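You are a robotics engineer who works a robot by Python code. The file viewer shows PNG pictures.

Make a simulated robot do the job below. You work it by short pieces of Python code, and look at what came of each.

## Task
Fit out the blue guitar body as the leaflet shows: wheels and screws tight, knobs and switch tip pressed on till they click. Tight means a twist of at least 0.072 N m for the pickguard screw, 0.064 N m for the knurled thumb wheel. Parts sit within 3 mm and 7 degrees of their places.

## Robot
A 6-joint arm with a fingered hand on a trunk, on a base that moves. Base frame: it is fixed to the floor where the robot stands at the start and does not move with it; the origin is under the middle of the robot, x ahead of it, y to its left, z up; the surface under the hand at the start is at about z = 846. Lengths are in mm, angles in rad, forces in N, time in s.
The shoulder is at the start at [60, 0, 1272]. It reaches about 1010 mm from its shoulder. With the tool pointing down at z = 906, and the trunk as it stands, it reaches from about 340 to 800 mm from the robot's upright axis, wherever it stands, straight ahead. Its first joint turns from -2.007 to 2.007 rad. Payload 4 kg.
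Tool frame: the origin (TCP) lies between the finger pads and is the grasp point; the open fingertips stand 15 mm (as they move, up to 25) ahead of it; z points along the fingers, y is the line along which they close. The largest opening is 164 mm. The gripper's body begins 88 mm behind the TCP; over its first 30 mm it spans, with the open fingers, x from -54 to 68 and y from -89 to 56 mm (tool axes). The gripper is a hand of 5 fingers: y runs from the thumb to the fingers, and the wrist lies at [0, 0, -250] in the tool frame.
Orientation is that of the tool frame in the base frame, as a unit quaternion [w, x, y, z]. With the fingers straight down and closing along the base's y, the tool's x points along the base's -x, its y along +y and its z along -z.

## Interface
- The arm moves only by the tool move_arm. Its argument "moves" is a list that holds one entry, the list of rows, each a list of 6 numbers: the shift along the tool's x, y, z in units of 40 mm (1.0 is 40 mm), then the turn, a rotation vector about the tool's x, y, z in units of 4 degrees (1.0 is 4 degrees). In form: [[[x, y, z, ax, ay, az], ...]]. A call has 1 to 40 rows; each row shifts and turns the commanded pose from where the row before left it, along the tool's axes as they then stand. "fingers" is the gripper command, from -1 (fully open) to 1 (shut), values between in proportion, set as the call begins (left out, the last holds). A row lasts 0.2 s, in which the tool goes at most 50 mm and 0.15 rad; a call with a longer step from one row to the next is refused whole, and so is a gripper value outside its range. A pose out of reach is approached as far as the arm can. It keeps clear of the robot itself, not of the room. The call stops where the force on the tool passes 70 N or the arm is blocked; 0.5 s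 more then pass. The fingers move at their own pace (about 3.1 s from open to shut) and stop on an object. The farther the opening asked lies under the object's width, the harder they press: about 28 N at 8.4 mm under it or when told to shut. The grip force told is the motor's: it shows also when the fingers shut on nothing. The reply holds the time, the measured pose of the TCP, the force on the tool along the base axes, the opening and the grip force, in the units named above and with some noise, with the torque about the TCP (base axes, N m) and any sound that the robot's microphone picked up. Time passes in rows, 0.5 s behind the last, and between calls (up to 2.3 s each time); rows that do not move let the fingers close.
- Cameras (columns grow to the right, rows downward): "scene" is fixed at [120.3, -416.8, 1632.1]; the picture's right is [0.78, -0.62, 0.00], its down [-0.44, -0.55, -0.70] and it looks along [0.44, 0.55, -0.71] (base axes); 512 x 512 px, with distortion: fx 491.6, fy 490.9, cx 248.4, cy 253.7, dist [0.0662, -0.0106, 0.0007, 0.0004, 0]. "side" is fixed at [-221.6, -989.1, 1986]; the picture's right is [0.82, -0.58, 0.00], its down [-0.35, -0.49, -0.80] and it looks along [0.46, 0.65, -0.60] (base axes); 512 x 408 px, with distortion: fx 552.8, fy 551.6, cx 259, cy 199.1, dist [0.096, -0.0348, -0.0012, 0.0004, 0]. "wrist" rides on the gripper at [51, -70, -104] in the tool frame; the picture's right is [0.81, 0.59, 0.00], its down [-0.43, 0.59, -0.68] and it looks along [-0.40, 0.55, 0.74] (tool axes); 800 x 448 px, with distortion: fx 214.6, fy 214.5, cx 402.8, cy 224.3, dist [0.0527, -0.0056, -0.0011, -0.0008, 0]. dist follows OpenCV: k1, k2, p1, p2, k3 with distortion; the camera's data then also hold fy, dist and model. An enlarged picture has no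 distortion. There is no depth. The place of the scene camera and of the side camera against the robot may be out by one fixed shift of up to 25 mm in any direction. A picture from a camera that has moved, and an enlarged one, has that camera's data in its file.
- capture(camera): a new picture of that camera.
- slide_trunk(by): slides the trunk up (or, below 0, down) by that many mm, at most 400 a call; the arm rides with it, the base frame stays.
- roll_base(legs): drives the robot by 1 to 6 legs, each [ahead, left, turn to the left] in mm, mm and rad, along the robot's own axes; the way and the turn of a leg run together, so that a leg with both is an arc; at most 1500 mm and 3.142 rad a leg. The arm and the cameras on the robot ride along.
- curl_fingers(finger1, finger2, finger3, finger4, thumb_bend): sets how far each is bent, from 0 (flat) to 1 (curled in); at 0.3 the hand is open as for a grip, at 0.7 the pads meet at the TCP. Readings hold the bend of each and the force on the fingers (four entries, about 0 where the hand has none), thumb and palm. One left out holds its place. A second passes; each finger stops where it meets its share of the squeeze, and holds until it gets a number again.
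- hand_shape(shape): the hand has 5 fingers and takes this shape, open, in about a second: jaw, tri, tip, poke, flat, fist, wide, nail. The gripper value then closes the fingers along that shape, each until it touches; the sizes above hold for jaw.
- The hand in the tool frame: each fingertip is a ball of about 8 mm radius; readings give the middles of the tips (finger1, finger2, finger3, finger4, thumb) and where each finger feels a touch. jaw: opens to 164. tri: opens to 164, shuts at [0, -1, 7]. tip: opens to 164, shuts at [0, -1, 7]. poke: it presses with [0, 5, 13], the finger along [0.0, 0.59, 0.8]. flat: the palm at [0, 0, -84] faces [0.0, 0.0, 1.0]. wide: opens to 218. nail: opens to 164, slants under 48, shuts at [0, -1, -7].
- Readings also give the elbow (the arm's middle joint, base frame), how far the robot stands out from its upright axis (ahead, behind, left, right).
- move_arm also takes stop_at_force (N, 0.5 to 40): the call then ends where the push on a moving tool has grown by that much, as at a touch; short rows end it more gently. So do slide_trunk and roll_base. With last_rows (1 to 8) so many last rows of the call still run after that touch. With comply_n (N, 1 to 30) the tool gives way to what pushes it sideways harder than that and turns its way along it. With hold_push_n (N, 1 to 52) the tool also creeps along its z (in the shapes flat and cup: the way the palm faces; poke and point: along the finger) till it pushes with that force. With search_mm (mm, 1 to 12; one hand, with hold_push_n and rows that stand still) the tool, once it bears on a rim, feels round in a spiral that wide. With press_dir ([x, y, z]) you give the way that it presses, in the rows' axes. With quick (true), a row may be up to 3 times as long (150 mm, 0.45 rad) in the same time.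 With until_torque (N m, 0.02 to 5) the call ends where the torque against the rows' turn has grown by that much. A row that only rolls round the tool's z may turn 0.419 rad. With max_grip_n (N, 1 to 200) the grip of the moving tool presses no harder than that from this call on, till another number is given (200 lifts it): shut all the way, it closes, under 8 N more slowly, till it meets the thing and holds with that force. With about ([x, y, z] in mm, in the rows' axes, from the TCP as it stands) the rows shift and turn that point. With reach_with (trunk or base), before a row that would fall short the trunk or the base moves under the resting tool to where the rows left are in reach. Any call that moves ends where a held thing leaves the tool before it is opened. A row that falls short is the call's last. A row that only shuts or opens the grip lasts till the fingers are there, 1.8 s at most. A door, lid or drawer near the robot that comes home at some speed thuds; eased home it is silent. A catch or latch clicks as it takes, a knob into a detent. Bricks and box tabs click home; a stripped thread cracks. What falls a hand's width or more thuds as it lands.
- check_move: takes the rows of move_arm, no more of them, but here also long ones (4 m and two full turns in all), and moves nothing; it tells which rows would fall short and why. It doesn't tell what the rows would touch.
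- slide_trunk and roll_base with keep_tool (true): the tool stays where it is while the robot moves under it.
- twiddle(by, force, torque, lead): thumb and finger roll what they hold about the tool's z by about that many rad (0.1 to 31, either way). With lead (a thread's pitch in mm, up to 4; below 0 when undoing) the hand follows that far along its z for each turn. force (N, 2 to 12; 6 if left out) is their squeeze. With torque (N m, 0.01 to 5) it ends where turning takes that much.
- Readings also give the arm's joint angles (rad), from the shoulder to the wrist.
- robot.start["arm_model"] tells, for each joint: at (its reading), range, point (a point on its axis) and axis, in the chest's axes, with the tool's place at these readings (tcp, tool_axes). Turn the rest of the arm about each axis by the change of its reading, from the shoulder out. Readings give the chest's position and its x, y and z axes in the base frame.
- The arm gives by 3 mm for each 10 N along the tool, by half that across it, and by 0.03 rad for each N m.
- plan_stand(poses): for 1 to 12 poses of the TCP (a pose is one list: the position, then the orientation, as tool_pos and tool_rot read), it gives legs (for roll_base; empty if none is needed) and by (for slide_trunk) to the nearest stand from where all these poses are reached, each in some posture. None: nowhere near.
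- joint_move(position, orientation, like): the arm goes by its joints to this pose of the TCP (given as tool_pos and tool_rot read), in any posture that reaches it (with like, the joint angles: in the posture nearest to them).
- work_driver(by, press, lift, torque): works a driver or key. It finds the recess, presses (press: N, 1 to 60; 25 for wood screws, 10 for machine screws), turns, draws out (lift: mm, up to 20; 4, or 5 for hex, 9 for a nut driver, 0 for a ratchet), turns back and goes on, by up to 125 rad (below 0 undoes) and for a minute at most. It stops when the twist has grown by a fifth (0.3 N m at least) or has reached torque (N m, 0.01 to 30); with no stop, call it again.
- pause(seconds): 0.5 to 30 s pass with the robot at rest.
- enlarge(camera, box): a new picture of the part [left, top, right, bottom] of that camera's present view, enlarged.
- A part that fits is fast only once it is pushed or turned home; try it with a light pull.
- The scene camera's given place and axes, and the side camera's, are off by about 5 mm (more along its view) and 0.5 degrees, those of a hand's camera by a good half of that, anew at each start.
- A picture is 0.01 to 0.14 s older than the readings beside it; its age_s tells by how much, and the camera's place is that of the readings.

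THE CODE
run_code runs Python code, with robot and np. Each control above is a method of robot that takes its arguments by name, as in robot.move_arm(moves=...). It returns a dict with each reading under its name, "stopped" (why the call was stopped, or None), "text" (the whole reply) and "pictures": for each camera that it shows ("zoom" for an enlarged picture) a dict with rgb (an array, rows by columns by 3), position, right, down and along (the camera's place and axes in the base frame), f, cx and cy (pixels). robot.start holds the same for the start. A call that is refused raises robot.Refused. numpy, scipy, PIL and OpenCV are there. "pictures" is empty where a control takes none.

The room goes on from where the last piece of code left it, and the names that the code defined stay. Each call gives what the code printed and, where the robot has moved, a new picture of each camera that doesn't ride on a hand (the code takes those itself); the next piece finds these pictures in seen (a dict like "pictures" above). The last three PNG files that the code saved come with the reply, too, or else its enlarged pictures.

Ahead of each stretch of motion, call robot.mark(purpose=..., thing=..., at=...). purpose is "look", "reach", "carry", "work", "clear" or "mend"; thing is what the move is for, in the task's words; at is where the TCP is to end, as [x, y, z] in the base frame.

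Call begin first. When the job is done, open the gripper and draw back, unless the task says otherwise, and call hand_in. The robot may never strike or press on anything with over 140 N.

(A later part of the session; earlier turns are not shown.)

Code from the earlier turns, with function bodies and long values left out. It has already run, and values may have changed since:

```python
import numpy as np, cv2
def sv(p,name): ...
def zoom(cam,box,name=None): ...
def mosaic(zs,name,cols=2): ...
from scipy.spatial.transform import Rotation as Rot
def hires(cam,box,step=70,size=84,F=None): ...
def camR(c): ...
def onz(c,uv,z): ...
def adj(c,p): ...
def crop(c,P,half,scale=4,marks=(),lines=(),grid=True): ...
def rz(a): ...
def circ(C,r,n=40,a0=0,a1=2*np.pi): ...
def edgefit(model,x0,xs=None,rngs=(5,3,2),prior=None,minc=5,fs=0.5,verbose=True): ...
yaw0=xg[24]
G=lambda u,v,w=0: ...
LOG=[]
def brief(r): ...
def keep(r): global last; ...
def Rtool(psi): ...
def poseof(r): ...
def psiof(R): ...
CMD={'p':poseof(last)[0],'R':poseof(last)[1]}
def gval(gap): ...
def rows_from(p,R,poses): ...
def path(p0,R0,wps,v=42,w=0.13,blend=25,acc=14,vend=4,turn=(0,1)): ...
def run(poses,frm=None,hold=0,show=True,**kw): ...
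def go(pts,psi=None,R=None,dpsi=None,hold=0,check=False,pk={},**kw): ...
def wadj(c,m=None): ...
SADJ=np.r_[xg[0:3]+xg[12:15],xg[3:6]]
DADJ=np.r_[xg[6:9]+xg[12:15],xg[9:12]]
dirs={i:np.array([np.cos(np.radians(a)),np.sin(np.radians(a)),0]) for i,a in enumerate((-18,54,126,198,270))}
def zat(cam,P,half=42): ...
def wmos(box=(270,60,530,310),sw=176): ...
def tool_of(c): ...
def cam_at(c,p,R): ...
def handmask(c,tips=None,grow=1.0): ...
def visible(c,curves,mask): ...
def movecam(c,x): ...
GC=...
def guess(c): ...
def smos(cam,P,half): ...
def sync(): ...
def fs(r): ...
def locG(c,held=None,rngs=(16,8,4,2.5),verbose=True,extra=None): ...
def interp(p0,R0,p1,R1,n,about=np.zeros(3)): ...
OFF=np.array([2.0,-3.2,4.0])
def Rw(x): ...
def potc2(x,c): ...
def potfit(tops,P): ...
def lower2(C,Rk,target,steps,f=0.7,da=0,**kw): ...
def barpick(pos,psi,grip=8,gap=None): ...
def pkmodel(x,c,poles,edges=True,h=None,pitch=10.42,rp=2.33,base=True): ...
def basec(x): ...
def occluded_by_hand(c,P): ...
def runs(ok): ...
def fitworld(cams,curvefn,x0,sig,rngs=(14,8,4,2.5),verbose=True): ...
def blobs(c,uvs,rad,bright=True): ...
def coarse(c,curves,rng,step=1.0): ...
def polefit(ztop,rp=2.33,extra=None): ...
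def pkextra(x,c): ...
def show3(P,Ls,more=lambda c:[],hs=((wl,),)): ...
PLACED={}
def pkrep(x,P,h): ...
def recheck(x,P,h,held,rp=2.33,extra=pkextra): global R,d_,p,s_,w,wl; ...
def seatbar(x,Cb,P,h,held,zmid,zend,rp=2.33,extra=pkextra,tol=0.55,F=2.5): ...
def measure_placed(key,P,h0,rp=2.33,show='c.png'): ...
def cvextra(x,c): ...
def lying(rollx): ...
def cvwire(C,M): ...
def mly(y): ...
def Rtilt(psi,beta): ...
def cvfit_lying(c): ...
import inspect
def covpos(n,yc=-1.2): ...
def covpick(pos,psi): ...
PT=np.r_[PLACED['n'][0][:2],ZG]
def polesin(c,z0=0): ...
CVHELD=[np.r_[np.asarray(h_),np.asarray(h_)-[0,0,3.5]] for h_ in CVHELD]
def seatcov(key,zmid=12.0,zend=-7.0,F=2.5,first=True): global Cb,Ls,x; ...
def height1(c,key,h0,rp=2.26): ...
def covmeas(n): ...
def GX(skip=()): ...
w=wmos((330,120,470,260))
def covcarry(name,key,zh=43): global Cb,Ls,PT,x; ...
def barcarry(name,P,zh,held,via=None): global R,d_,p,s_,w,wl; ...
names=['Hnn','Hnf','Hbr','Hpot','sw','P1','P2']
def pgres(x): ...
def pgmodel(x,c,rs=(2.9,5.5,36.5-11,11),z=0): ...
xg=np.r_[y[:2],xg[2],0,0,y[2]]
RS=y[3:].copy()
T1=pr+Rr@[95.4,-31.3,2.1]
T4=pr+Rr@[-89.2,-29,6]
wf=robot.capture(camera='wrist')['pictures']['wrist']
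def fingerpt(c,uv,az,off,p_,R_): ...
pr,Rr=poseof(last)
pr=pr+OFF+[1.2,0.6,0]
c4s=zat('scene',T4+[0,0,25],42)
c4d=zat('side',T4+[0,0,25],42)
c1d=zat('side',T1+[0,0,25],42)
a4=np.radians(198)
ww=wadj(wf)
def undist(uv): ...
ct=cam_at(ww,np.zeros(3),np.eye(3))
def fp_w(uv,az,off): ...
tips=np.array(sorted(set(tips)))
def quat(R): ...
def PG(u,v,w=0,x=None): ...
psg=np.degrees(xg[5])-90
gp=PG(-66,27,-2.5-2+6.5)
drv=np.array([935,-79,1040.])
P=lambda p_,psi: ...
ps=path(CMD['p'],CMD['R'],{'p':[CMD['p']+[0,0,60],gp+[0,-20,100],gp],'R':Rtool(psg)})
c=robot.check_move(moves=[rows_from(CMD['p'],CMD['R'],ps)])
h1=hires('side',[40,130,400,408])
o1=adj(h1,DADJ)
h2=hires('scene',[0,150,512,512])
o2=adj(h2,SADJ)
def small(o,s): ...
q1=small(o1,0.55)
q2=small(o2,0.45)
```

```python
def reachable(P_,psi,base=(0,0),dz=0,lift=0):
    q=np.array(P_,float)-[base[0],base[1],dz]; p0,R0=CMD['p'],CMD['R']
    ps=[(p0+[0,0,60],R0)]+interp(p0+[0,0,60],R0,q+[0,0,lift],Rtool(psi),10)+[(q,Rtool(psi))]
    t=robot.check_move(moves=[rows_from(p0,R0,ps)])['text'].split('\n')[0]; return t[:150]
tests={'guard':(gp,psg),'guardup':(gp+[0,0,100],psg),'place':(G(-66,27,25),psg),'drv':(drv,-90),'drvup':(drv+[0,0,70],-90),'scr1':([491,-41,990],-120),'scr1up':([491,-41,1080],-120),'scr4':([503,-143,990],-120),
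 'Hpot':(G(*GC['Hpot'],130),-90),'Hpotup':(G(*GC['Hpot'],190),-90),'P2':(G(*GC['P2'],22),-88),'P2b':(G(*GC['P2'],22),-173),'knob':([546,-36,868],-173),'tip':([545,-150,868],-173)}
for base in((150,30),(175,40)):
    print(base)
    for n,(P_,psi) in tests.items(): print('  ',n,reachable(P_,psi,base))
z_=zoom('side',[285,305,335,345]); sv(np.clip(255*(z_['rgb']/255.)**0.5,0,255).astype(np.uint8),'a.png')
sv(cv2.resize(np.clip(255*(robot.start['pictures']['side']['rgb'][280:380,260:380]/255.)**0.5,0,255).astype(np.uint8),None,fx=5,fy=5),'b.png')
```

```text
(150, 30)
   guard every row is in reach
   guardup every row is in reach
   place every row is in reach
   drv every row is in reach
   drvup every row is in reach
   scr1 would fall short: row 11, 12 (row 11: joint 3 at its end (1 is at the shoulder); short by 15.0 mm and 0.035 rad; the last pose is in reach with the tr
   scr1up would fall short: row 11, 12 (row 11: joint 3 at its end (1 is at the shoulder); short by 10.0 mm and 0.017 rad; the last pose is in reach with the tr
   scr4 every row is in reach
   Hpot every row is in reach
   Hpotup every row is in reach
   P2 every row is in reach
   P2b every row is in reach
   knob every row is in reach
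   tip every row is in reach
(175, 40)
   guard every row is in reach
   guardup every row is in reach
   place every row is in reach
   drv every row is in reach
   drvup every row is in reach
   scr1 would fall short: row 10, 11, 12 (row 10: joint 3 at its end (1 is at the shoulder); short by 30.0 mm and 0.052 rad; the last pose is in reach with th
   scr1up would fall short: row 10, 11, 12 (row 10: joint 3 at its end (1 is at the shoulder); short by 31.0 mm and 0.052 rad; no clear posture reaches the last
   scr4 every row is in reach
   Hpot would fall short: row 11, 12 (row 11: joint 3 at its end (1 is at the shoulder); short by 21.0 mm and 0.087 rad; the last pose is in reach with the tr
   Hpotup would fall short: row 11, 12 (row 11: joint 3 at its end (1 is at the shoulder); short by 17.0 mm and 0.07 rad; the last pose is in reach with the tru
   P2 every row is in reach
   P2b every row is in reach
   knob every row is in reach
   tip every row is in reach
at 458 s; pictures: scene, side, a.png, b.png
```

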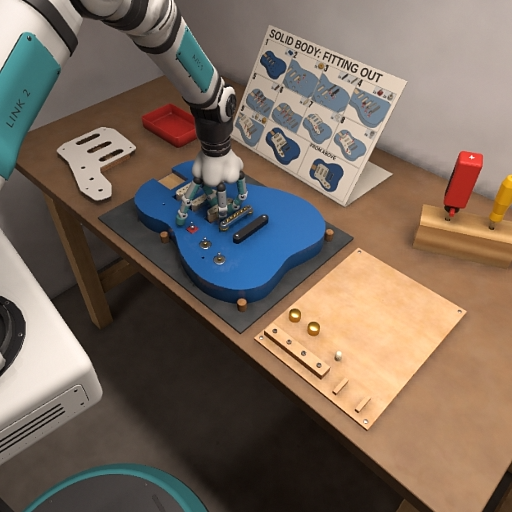

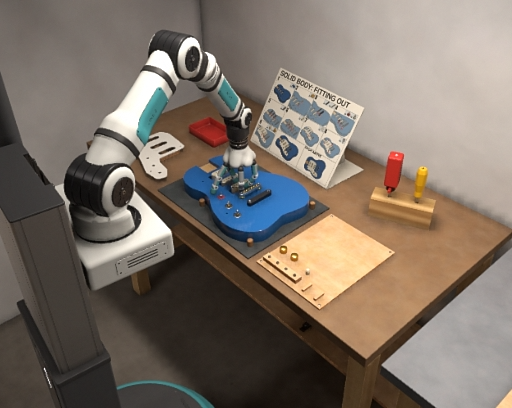

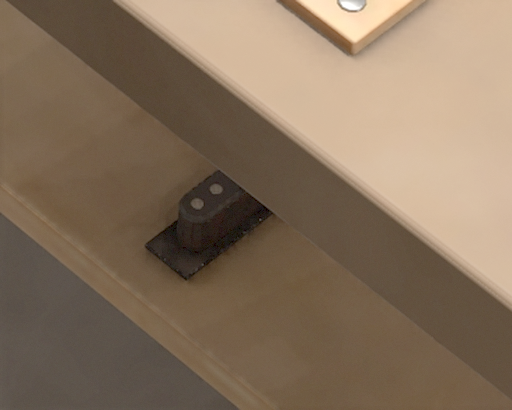

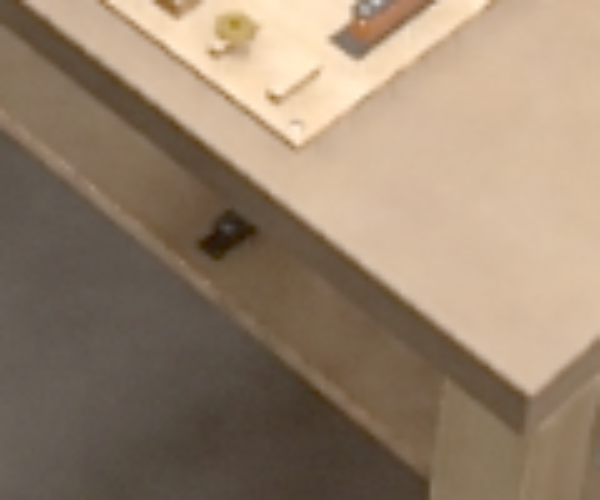

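```python
ct=cam_at(w,np.zeros(3),np.eye(3))
tp=np.mean([l['fingertips'] for l in LOG[-4:]],0); print(tp)
def ball(c,C,r):
    d=C-c['position']; L=np.linalg.norm(d); d/=L; a=np.cross(d,[0,0,1.]); a/=np.linalg.norm(a); b=np.cross(d,a); t=np.linspace(0,2*np.pi,50)[:,None]
    return C-d*r*r/L+r*np.sqrt(1-r*r/L/L)*(a*np.cos(t)+b*np.sin(t))
pr,Rr=poseof(last); wl=locG(wmos((250,30,550,330)),held=CVHELD,extra=GX()); pr,Rr=tool_of(wl); ct=cam_at(wl,np.zeros(3),np.eye(3))
s2=zat('scene',PT+[0,0,15],30)
mosaic([crop(ct,[0,0,5.],(330,260),1.3,lines=[ball(ct,tp[i],8) for i in(1,2,4)],marks=[tp[i] for i in(1,2,4)]),crop(s2,pr,(200,200),1.7,lines=[ball(s2,pr+Rr@tp[i],8) for i in(1,2,4)],marks=[pr+Rr@tp[i] for i in(1,2,4)])],'a.png')
rows=[]
for l in LOG:
    if l.get('touch'):
        for i,t in enumerate(l['touch']):
            if t is not None: rows.append((i,l['finger forces'][i],np.linalg.norm(np.array(t)-l['fingertips'][i]),t[2]-l['fingertips'][i][2]))
rows=np.array(rows)
for i in range(5):
    for lo,hi in((0,1.5),(1.5,4),(4,8),(8,30)):
        m=(rows[:,0]==i)&(rows[:,1]>=lo)&(rows[:,1]<hi)
        if m.any(): print(i,lo,hi,m.sum(),np.median(rows[m,2:],0))
```

```text
[[ 95.7  -31.27   2.12]
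 [ 11.    15.07   5.7 ]
 [-10.55  14.2    6.27]
 [-90.2  -29.52   5.6 ]
 [ -0.4  -16.5    5.8 ]]
edgefit n 96 med|r| 0.85 inl 0.57
located [593.28 260.23 910.79] psi -172.79 z-axis [0.01, -0.0057] shift [ 1.23  1.13 -0.55] [-0.04  0.05 -0.05] minus reading [ 3.38 -1.37  2.89] minus cmd [ 1.38  1.83 -1.11]
0 1.5 4 1 [5.33 5.3 ]
0 4 8 4 [6.07 1.75]
1 0 1.5 1 [ 6.14 -0.9 ]
1 1.5 4 47 [6.3 0.5]
1 4 8 54 [5.82 0.  ]
1 8 30 2 [8.96 8.45]
2 0 1.5 3 [8.86 6.3 ]
2 1.5 4 42 [6.52 0.1 ]
2 4 8 56 [5.95 0.25]
2 8 30 3 [7.81 7.1 ]
3 1.5 4 1 [6.63 0.3 ]
3 4 8 4 [5.64 0.65]
4 1.5 4 5 [7.49 6.1 ]
4 4 8 52 [5.63 0.25]
4 8 30 47 [5.54 0.1 ]
at 458 s; pictures: a.png
```

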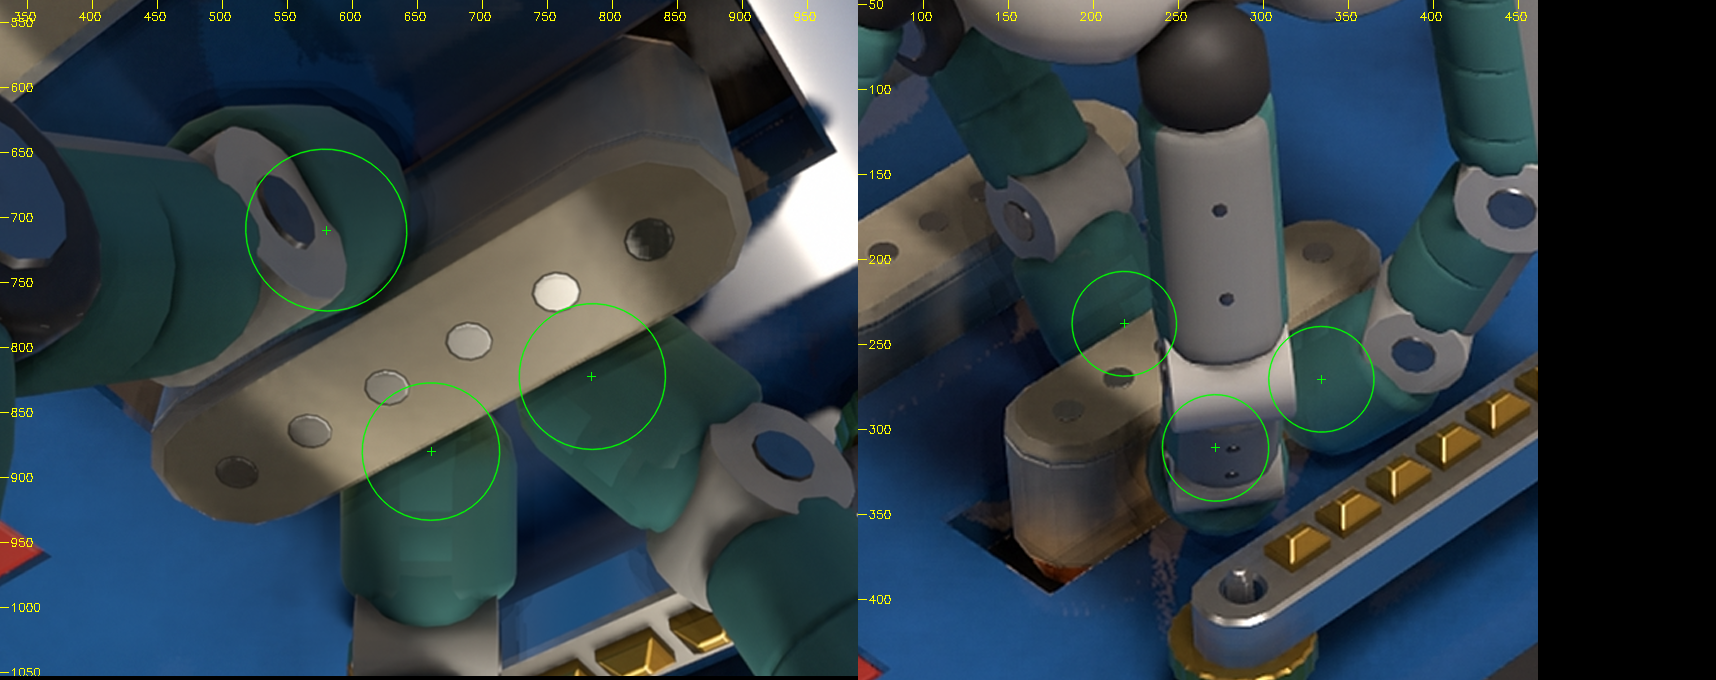

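```python
sync(); robot.mark(purpose='clear',thing='third pickup cover',at=list(CMD['p']+[0,0,62]))
r=run([],hold=1,fingers=gval(28),show=False); print('released',r['finger forces'],r['finger_gap'])
q=CMD['p'].copy(); r=go([q+[0,0,40],q+[-25,30,62]],pk=dict(blend=25)); 
robot.mark(purpose='reach',thing='pickguard',at=list(gp))
pb=poseof(last)[0]
r=keep(robot.roll_base(legs=[[40,90,0]])); brief(r); print(r['robot x, y, heading'],poseof(r)[0]-pb); sync()
PTb=PT.copy(); d2=zat('side',PT+[0,0,10],26); s2=zat('scene',PT+[0,0,10],30); xcb=height1(d2,'b',12.5); height1(s2,'b',12.5); mosaic([s2,d2],'a.png')
```

```text
released [0.0, 0.1, 0.0, 0.0, 0.1, 0.1] 27.7
t 460.4 pos [563.  291.4 968.4] psi -172.8 z-axis [0.012, -0.005, -1.0] F [-0.3, -0.4, -0.2] T [-0.02, 0.0, 0.01] gap 28.9 grip 0.0 stopped: None
t 462.1 pos [604.7 383.2 967.8] psi -172.8 z-axis [0.012, -0.003, -1.0] F [0.5, 0.3, -1.0] T [0.0, 0.0, 0.0] gap 28.9 grip 0.0 stopped: None
[39.5, 90.6, 0.002] [41.7 91.8 -0.6]
edgefit n 84 med|r| 0.17 inl 1.00
b top 12.86 [-0.07  0.06  0.36] [-0.1  -0.04] -0.016807855112655427
edgefit n 84 med|r| 0.21 inl 0.99
b top 13.03 [-0.04  0.03  0.53] [0.03 0.02] -0.14401197827700285
at 462 s; pictures: scene, side, a.png
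```

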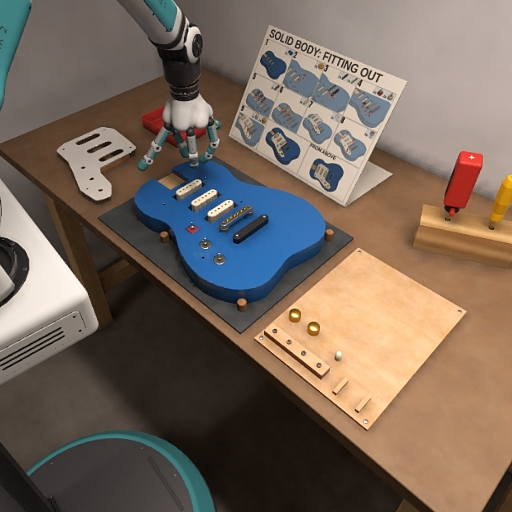

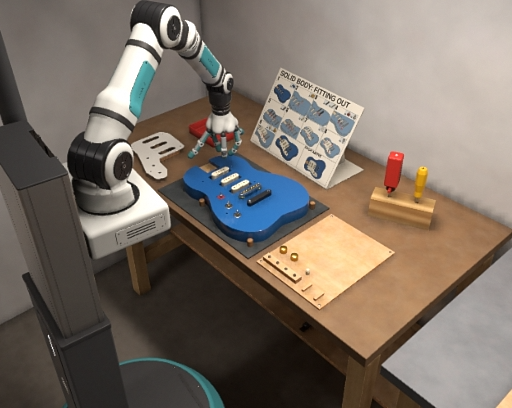

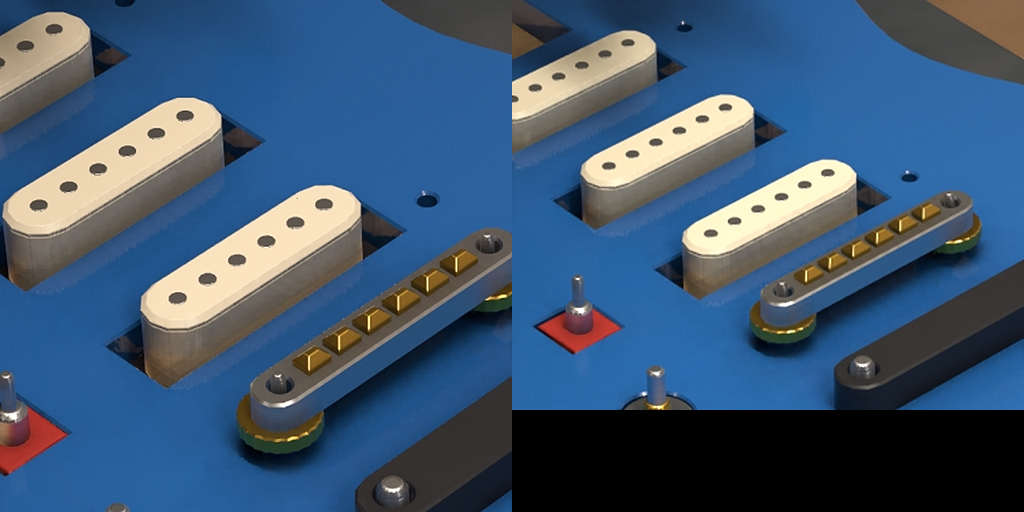

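```python
PLACED['b']=(xcb,2.26)
w=wmos((250,30,550,330)); wl=locG(w,extra=GX(),rngs=(24,12,6,3)); p,R=tool_of(wl)
s3=smos('scene',G(-35,10,10),62); d3=smos('side',G(-35,10,10),52)
for k in 'bmn':
    x0=PLACED[k][0]; x,Ls=fitworld([s3,d3],lambda x,c:pkmodel(x,c,range(6),rp=2.26),x0,np.array([.7,.7,.4,.01,.01,.02]),rngs=(3,2),verbose=False); print(k,(x[:3]-G(0,0,0))@rz(yaw0),np.degrees(x[5]-yaw0))
sv(wl,'a.png'); sv(s3,'b.png')
```

```text
edgefit n 122 med|r| 0.92 inl 0.56
located [606.88 380.29 973.07] psi -172.76 z-axis [0.0113, -0.0029] shift [1.06 0.18 0.52] [-0.01  0.03 -0.04] minus reading [ 2.18 -2.91  5.27] minus cmd [0.18 0.29 1.27]
b [-0.21  0.83 12.72] -0.07465539422144161
m [-0.11 54.39 12.53] -0.0717248552754489
n [  0.62 107.97  12.71] -0.345564839480758
at 462 s; pictures: a.png, b.png
```

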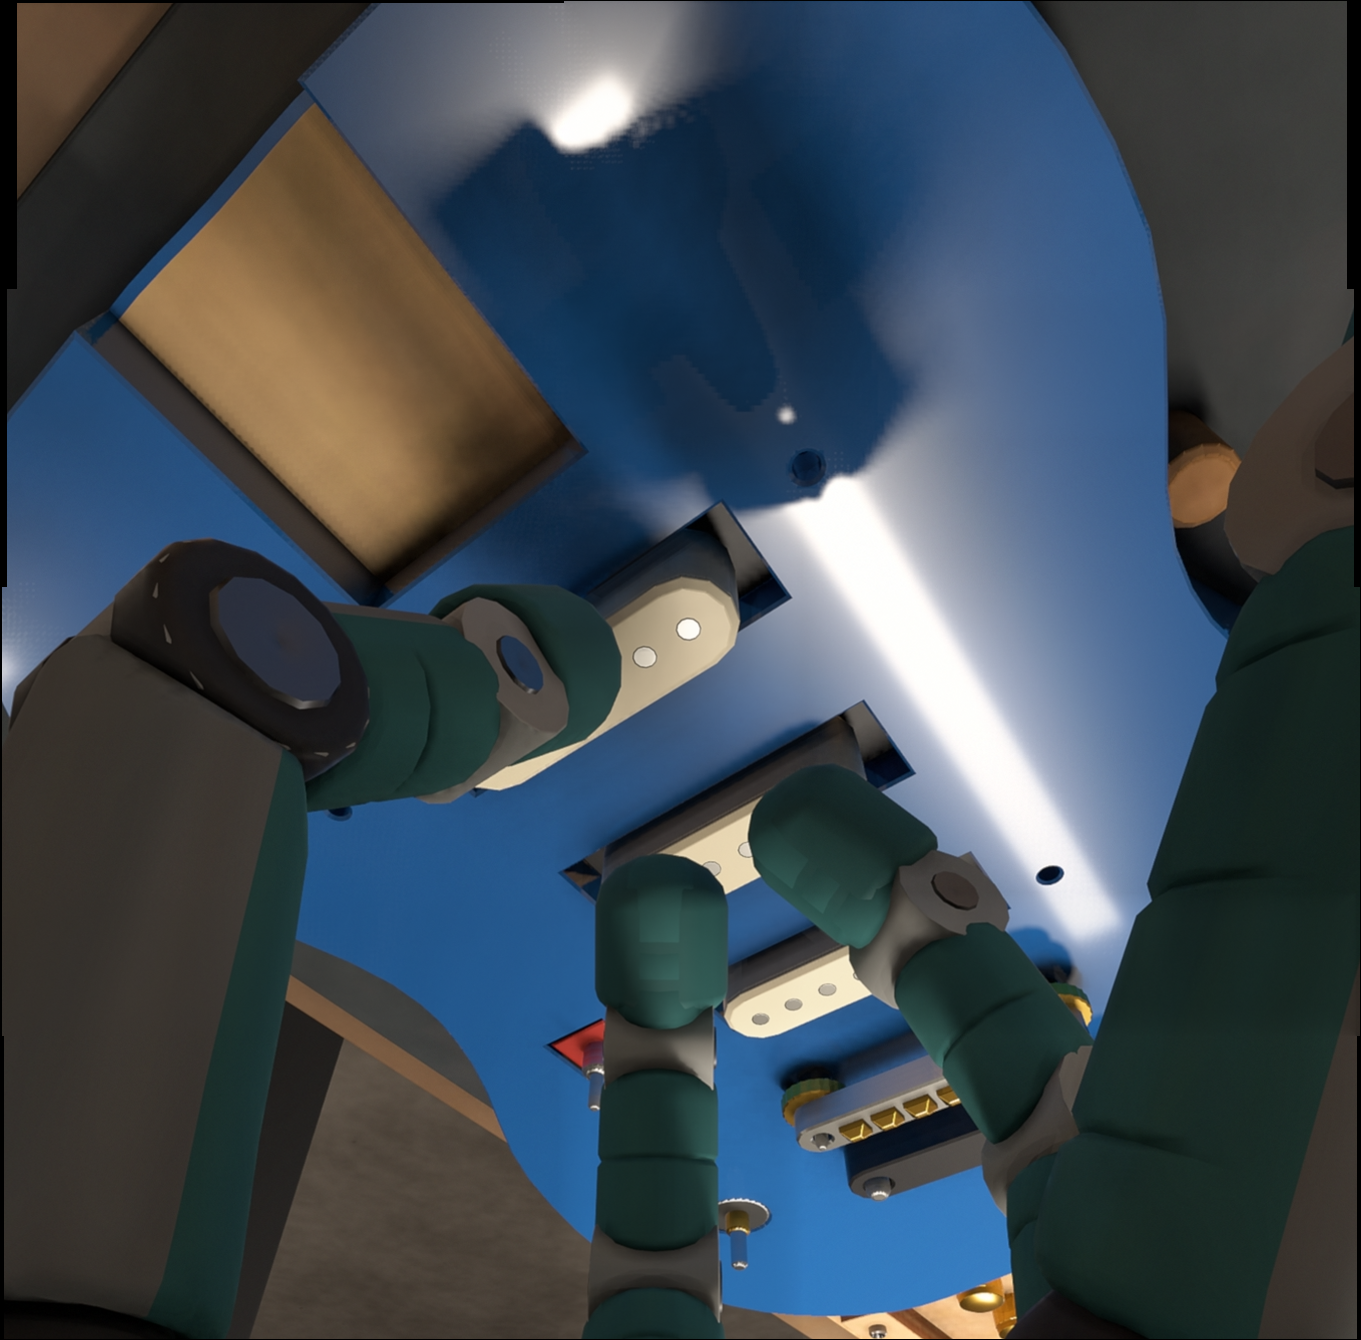

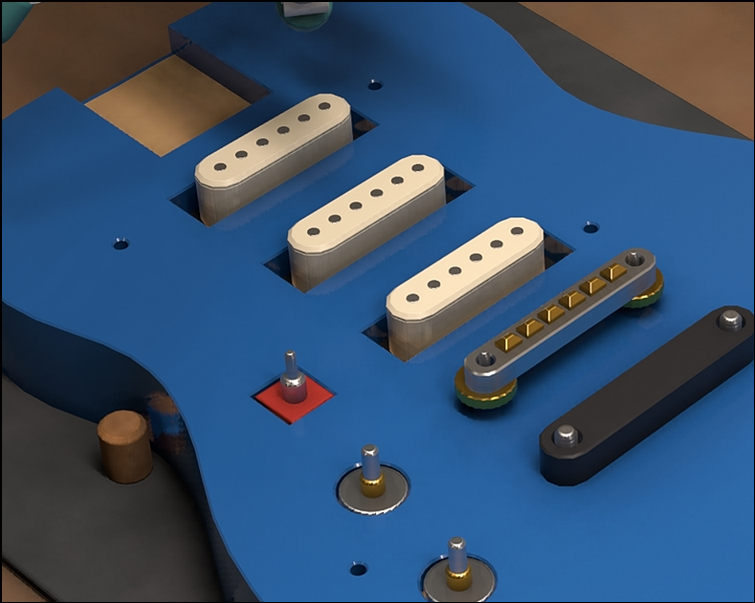

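```python
SGUIT=(s3,d3)
hv=PG(-63,27,32); robot.mark(purpose='reach',thing='pickguard',at=list(gp))
CMD['p']=p.copy()
r=go([hv+[10,-25,65],hv],psg,pk=dict(blend=50,turn=(0,0.85),v=40),hold=1,fingers=gval(72),max_grip_n=20); fs(r)
w=wmos((170,20,640,380)); sv(w,'a.png')
```

```text
t 465.9 pos [457.1 677.5 890.4] psi -82.9 z-axis [0.0, -0.003, -1.0] F [1.0, 0.1, -0.1] T [0.03, -0.03, -0.01] gap 72.1 grip 0.0 stopped: None
   bend [0.0, 0.53, 0.53, 0.0, 0.52] forces [0.0, 0.0, 0.1, 0.0, 0.1, 0.0] tips [[111.7, -36.6, -9.0], [25.5, 34.8, 6.1], [-25.6, 34.8, 6.5], [-111.2, -36.6, -9.2], [0.6, -43.9, 6.0]] touch None
at 466 s; pictures: scene, side
```

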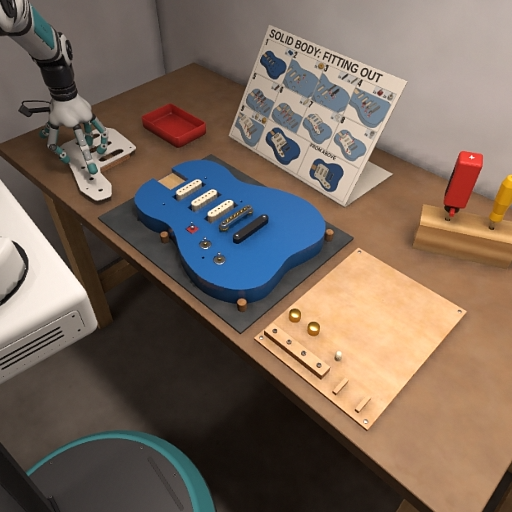

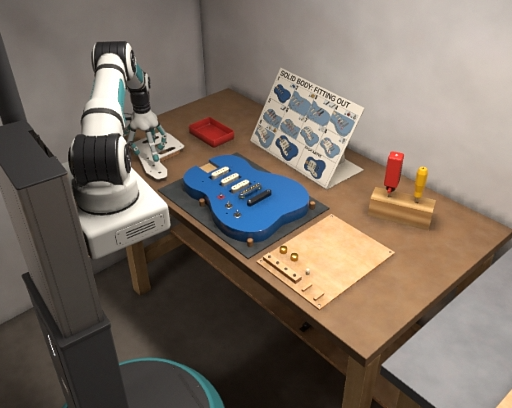

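```python
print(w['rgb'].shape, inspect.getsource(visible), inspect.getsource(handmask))
wg=guess(w); sv(small(crop0:=dict(wg,rgb=crop(wg,np.array(wg['rgb'].shape[1::-1])/2,np.array(wg['rgb'].shape[1::-1])/2,1,lines=pgmodel(xg,None,RS))),0.7),'a.png')
```

```text
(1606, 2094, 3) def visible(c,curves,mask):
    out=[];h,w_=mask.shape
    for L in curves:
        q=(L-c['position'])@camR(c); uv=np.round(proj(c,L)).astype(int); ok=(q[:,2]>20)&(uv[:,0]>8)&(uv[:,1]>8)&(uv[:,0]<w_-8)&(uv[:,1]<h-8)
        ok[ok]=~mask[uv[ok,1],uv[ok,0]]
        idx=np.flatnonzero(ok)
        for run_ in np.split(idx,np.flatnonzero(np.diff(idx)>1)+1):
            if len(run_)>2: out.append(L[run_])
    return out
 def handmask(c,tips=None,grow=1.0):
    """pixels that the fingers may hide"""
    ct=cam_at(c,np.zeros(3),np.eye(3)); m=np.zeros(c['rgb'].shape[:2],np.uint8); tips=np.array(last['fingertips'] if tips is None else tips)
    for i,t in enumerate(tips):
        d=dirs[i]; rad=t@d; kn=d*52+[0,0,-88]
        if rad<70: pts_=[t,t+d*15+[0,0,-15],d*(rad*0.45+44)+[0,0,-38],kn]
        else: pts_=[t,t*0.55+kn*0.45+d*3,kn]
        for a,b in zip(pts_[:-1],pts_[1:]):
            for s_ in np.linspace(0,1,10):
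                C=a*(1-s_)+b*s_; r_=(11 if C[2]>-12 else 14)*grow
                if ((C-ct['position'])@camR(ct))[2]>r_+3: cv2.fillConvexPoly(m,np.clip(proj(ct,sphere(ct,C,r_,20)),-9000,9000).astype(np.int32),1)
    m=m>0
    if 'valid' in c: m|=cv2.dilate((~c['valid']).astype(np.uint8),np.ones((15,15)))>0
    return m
at 466 s; pictures: a.png
```

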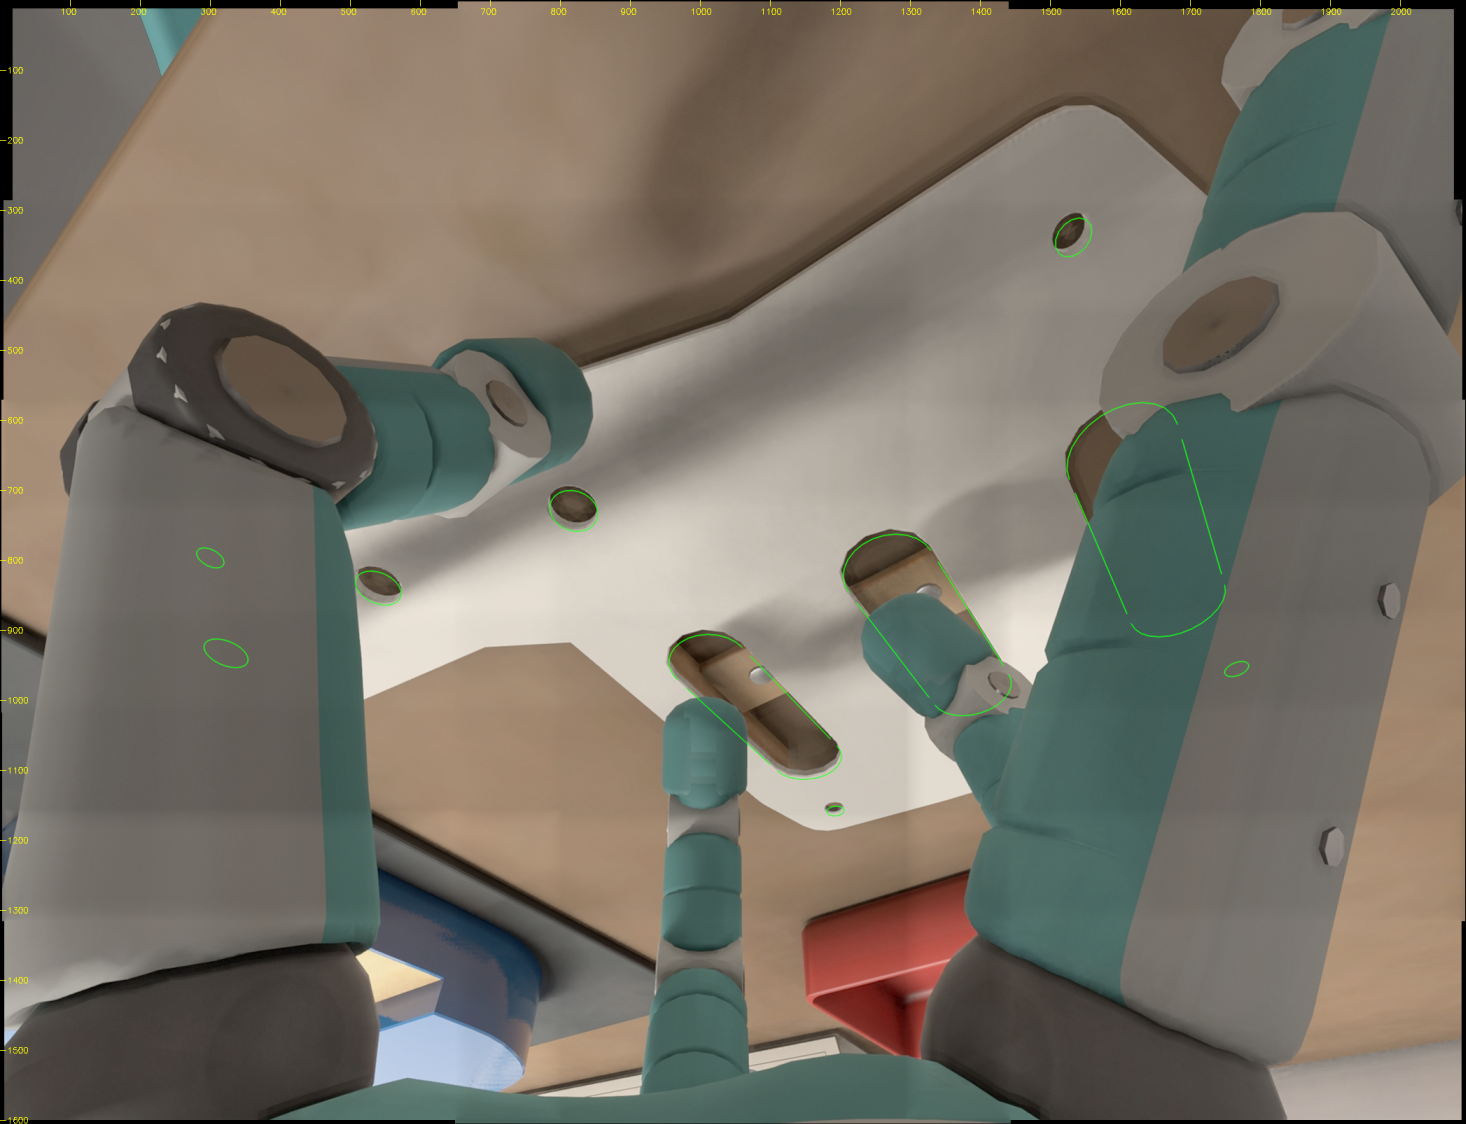

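```python
TH=2.5
def pgloops(rs=RS):
    o=[]
    for n in names:
        r_=rs[0] if n[0]=='H' else rs[1]; t=np.linspace(0,2*np.pi,33 if n[0]=='H' else 49); N=np.c_[np.cos(t),np.sin(t),0*t]; o.append((n,np.r_[GC[n],0]+r_*N,-N))
    for n,v in zip('bmn',(0,54.04,108.12)):
        t=np.linspace(-np.pi/2,np.pi/2,20); N1=np.c_[np.cos(t),np.sin(t),0*t]; s=np.linspace(rs[2],-rs[2],22)[1:-1]
        C=np.r_[np.tile([rs[2],0,0],(20,1)),np.c_[s,0*s,0*s],np.tile([-rs[2],0,0],(20,1)),np.c_[-s,0*s,0*s]]; N=np.r_[N1,np.tile([0,1,0],(20,1)),-N1,np.tile([0,-1,0],(20,1))]
        o.append((n,C+[0,v,0]+rs[3]*N,-N))
    return o
def pgcurves(x,c,rs=RS,th=TH,xref=None,only=None,far=True):
    """edges of the light that passes the openings: near rims at the top, far rims at the bottom"""
    xr=x if xref is None else xref; cp=Rw(xr).T@(c['position']-xr[:3]); L=[]
    for (n,P_,N),(_,P0,_) in zip(pgloops(rs),pgloops(RS)):
        if only and n not in only: continue
        d=cp-P0; d[:,2]=0; s=(d*N).sum(1)/np.linalg.norm(d,axis=1)
        for m,z in((s<-0.35,0),(s>0.35,-th))[:2 if far else 1]:
            L+=[(P_[r_]+[0,0,z])@Rw(x).T+x[:3] for r_ in runs(m)]
    return L
def locPG(w,xg,verbose=True):
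    c=guess(w); m=handmask(c,grow=1.05); V=visible(c,pgcurves(xg,c),m)
    y=edgefit(lambda x:(lambda cc:[(cc,l) for l in V])(movecam(c,x)),np.zeros(6),xs=[1,1,1,.005,.005,.005],rngs=(14,8,5,3),fs=1.0,prior=lambda x:np.r_[x[:2]/1.5,x[2]/1.0,x[3:5]/0.001,x[5]/0.004],verbose=verbose)
    o=movecam(c,y); o['V']=V; p,R=tool_of(o); print('located',p,'psi %.2f'%psiof(R),np.round(R[:2,2],4).tolist(),'minus reading',p-poseof(last)[0],'in plate',Rw(xg).T@(p-xg[:3])); return o
wl=locPG(w,xg); p,R=tool_of(wl)
ct=cam_at(wl,np.zeros(3),np.eye(3)); tp=np.array(last['fingertips'])
mosaic([crop(wl,[1150,900],(270,230),2,lines=wl['V']+[ball(wl,p+R@(tp[i]+dirs[i]*2.5+[0,0,-0.5]),9.7) for i in(1,2,4)]),crop(wl,[720,650],(230,230),2,lines=wl['V']+[ball(wl,p+R@(tp[i]+dirs[i]*2.5+[0,0,-0.5]),9.7) for i in(1,2,4)])],'a.png')
```

```text
edgefit n 164 med|r| 0.74 inl 0.74
located [459.27 674.74 895.07] psi -82.88 [0.0015, -0.0039] minus reading [ 2.17 -2.76  4.67] in plate [-63.2   27.56  31.88]
at 466 s; pictures: none, as the robot has not moved
```

View /workdir/runs/start0/a.png

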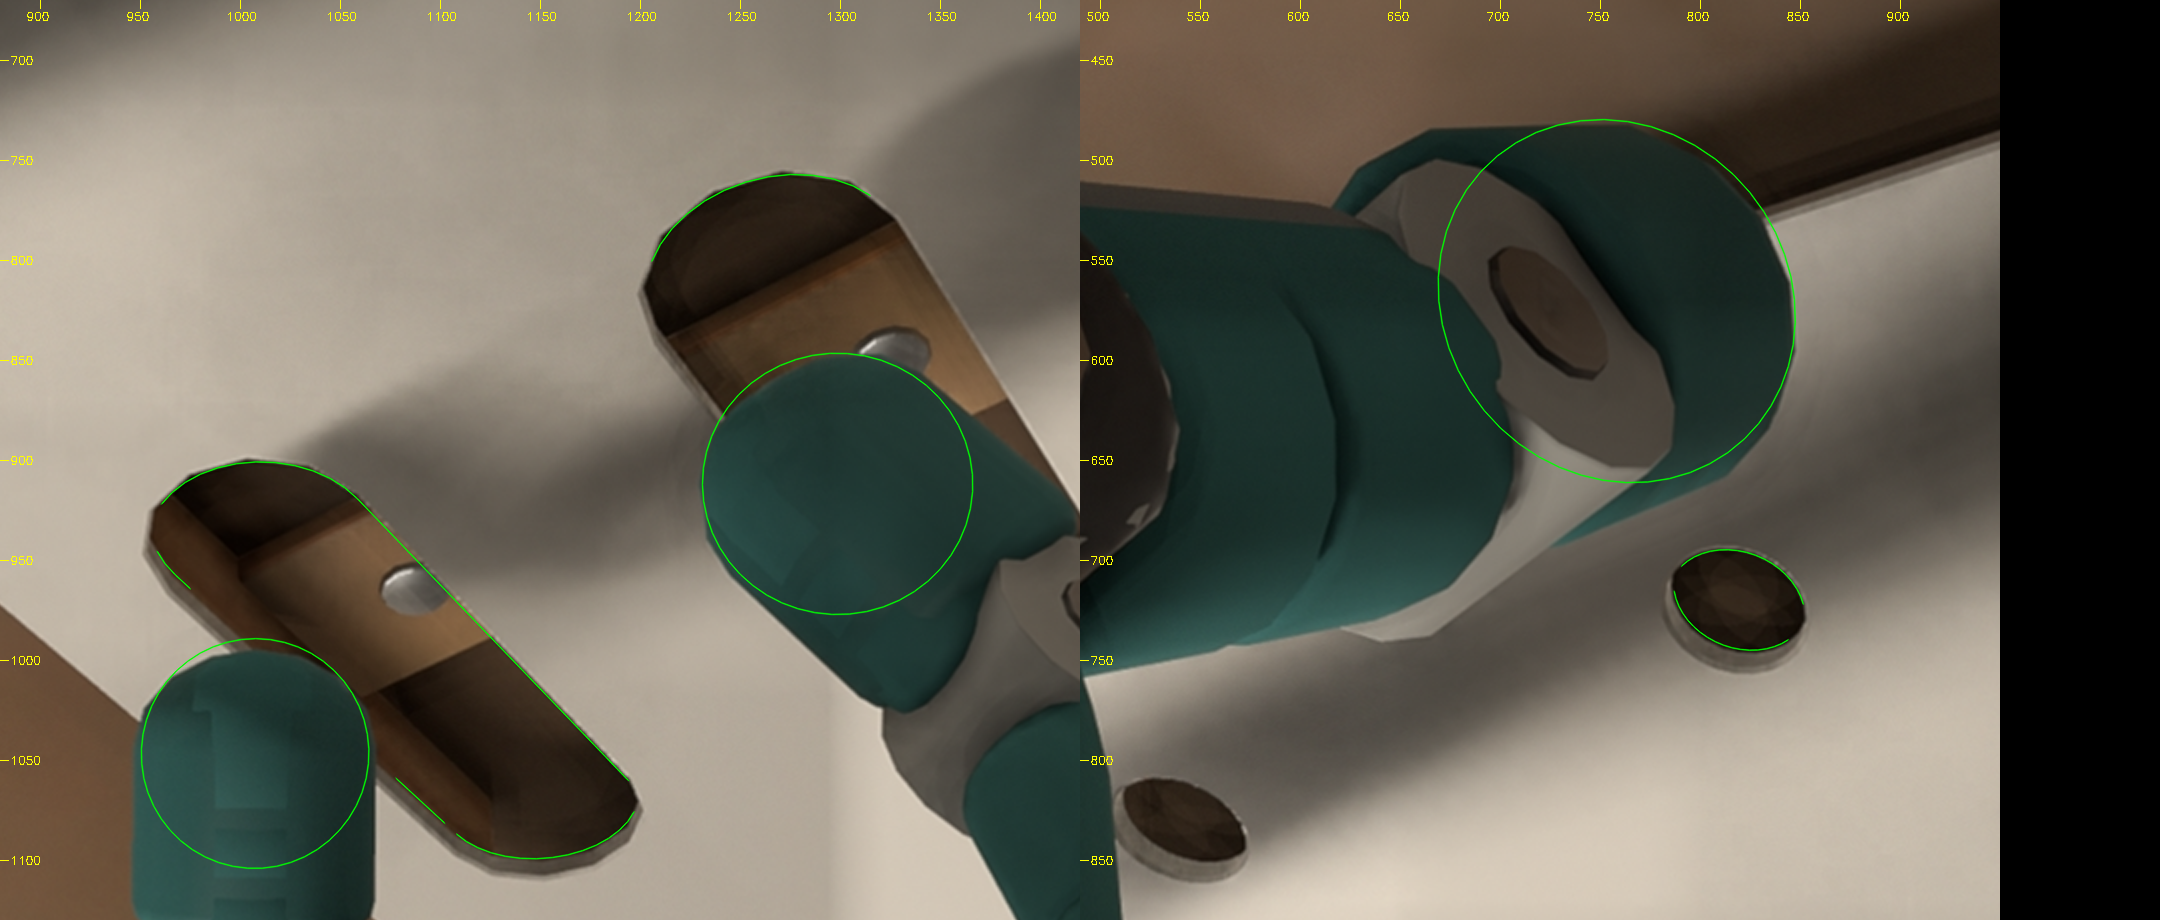

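```python
inP=lambda P_:Rw(xg).T@(P_-xg[:3])
for u in((967,916),(999,948),(1075,1018),(1125,1068)): print('bottom',inP(onz(wl,np.array(u,float),846.7)))
for u in((956,936),(990,968),(1090,1060),(1125,1091)): print('top',inP(onz(wl,np.array(u,float),860.7)))
for u in((1003,957),(1065,925),(1125,988),(1062,1018),(1218,843),(1330,787)): print('spine',inP(onz(wl,np.array(u,float),850.5)))
for u in((850,520),(950,488),(1030,460)): print('edge',inP(onz(wl,np.array(u,float),xg[2])))
im=crop(wl,[1060,1000],(130,120),4); sv(np.clip(255*(im/255.)**0.5,0,255).astype(np.uint8),'b.png')
```

```text
bottom [-24.39 -12.86 -16.49]
bottom [-12.99 -13.1  -16.49]
bottom [ 15.37 -12.57 -16.49]
bottom [ 37.66 -12.99 -16.49]
top [-31.25  -9.09  -2.49]
top [-20.38  -9.16  -2.49]
top [15.31 -8.95 -2.49]
top [29.15 -8.63 -2.49]
spine [-13.29 -11.65 -12.69]
spine [-13.38   4.38 -12.69]
spine [  9.83   4.28 -12.69]
spine [ 10.02 -12.58 -12.69]
spine [-14.23  40.36 -12.69]
spine [-13.96  63.17 -12.69]
edge [-102.82   30.34    0.  ]
edge [-98.21  44.08   0.  ]
edge [-94.9   54.82   0.  ]
at 466 s; pictures: b.png
```

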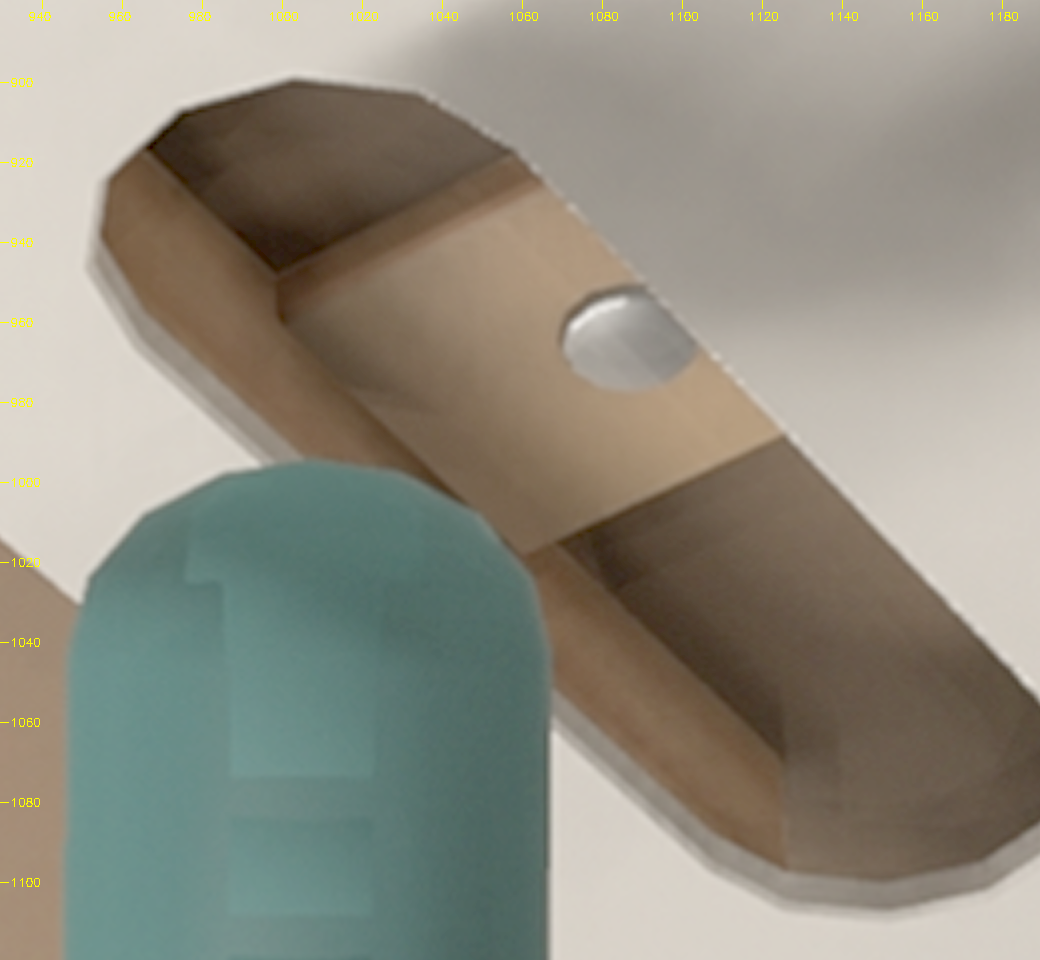

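```python
r=keep(robot.curl_fingers(finger1=0,finger2=0.525,finger3=0.525,finger4=0,thumb_bend=0.465)); fs(r)
w=wmos((230,100,520,300)); wl=locPG(w,xg); p,R=tool_of(wl); tp=np.array(last['fingertips'])
print([inP(p+R@tp[i]) for i in(1,2,4)])
sv(crop(wl,p+R@[0,0,10],(520,330),1.3,lines=wl['V']+[ball(wl,p+R@(tp[i]+dirs[i]*2.5+[0,0,-0.5]),9.7) for i in(1,2,4)]),'a.png')
```

```text
bend [0.0, 0.52, 0.52, 0.0, 0.46] forces [0.0, 0.0, 0.1, 0.0, 0.0, 0.1] tips [[115.9, -37.4, -13.7], [26.9, 36.2, 7.6], [-25.8, 35.8, 6.1], [-117.5, -37.5, -15.4], [-0.5, -57.0, 7.2]] touch None
edgefit n 142 med|r| 0.72 inl 0.72
located [459.32 674.58 895.08] psi -82.94 [0.0011, -0.0034] minus reading [ 2.22 -2.82  4.68] in plate [-63.17  27.39  31.89]
[array([-27.  ,  54.32,  24.22]), array([-27.32,   1.62,  25.91]), array([-120.16,   26.78,   24.65])]
at 467 s; pictures: scene, side, a.png
```

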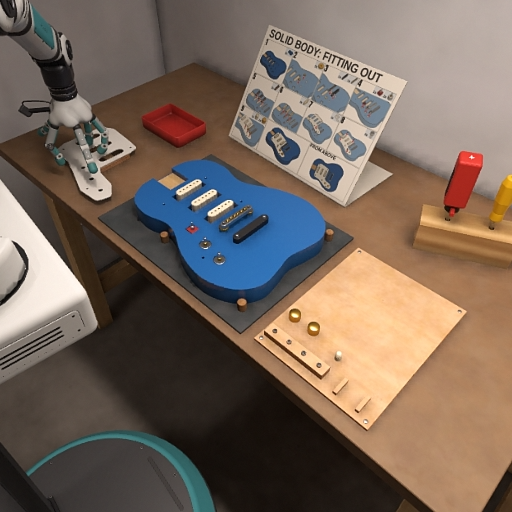

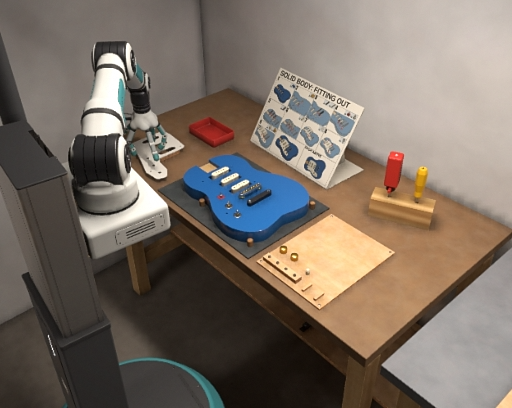

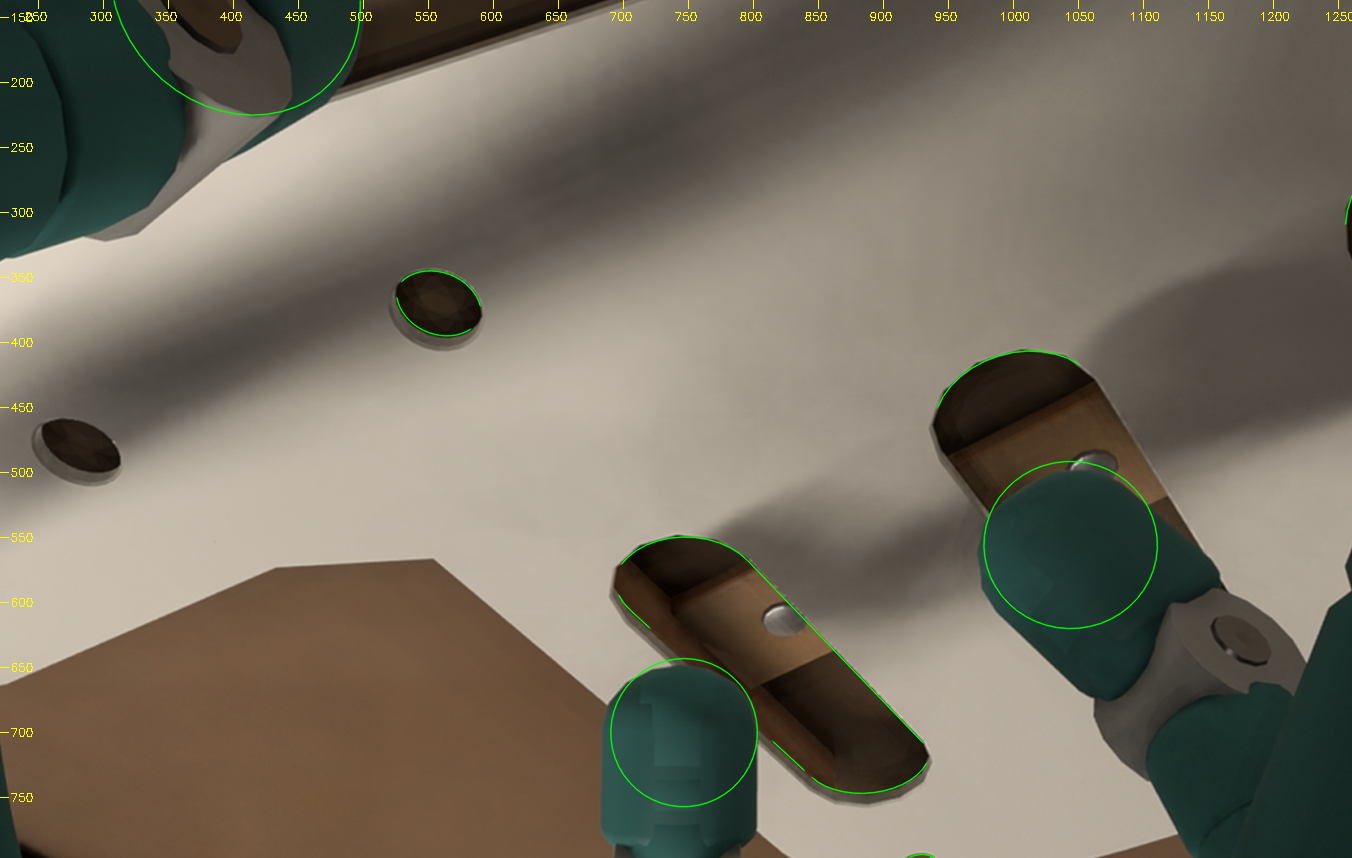

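```python
CMD['p']=p.copy(); gp=PG(-62,26.9,1.8); robot.mark(purpose='reach',thing='pickguard',at=list(gp))
r=run([(PG(-62,26.9,h),CMD['R']) for h in(28,22,17,14,11.5,9,6.5,4.5,3,1.8)],stop_at_force=2.0); fs(r)
w=wmos((230,100,520,330)); wl=locPG(w,xg); p,R=tool_of(wl); tp=np.array(last['fingertips']); print([inP(p+R@tp[i]) for i in(1,2,4)])
sg2=zat('scene',PG(-55,20,5),26)
mosaic([crop(wl,p+R@[0,0,0],(520,400),1,lines=wl['V']),crop(sg2,PG(-55,20,5),(200,200),2,lines=pgcurves(xg,sg2))],'a.png')
```

```text
t 469.5 pos [456.8 677.5 861.8] psi -82.9 z-axis [0.0, -0.003, -1.0] F [-0.1, -0.7, 0.4] T [-0.02, -0.01, 0.02] gap 99.5 grip 0.1 stopped: None
   bend [0.02, 0.52, 0.52, 0.0, 0.46] forces [0.0, 0.1, 0.0, 0.0, 0.1, 0.0] tips [[110.4, -37.0, -10.6], [26.9, 36.2, 7.6], [-25.8, 35.8, 6.1], [-112.4, -37.4, -11.2], [-0.5, -57.0, 7.2]] touch None
edgefit n 97 med|r| 0.82 inl 0.55
located [460.58 673.9  865.67] psi -83.06 [0.0007, -0.0042] minus reading [ 3.78 -3.6   3.87] in plate [-62.01  26.56   2.48]
[array([-25.79,  53.4 ,  -5.23]), array([-26.22,   0.71,  -3.5 ]), array([-119.  ,   26.06,   -4.73])]
at 470 s; pictures: scene, side
```

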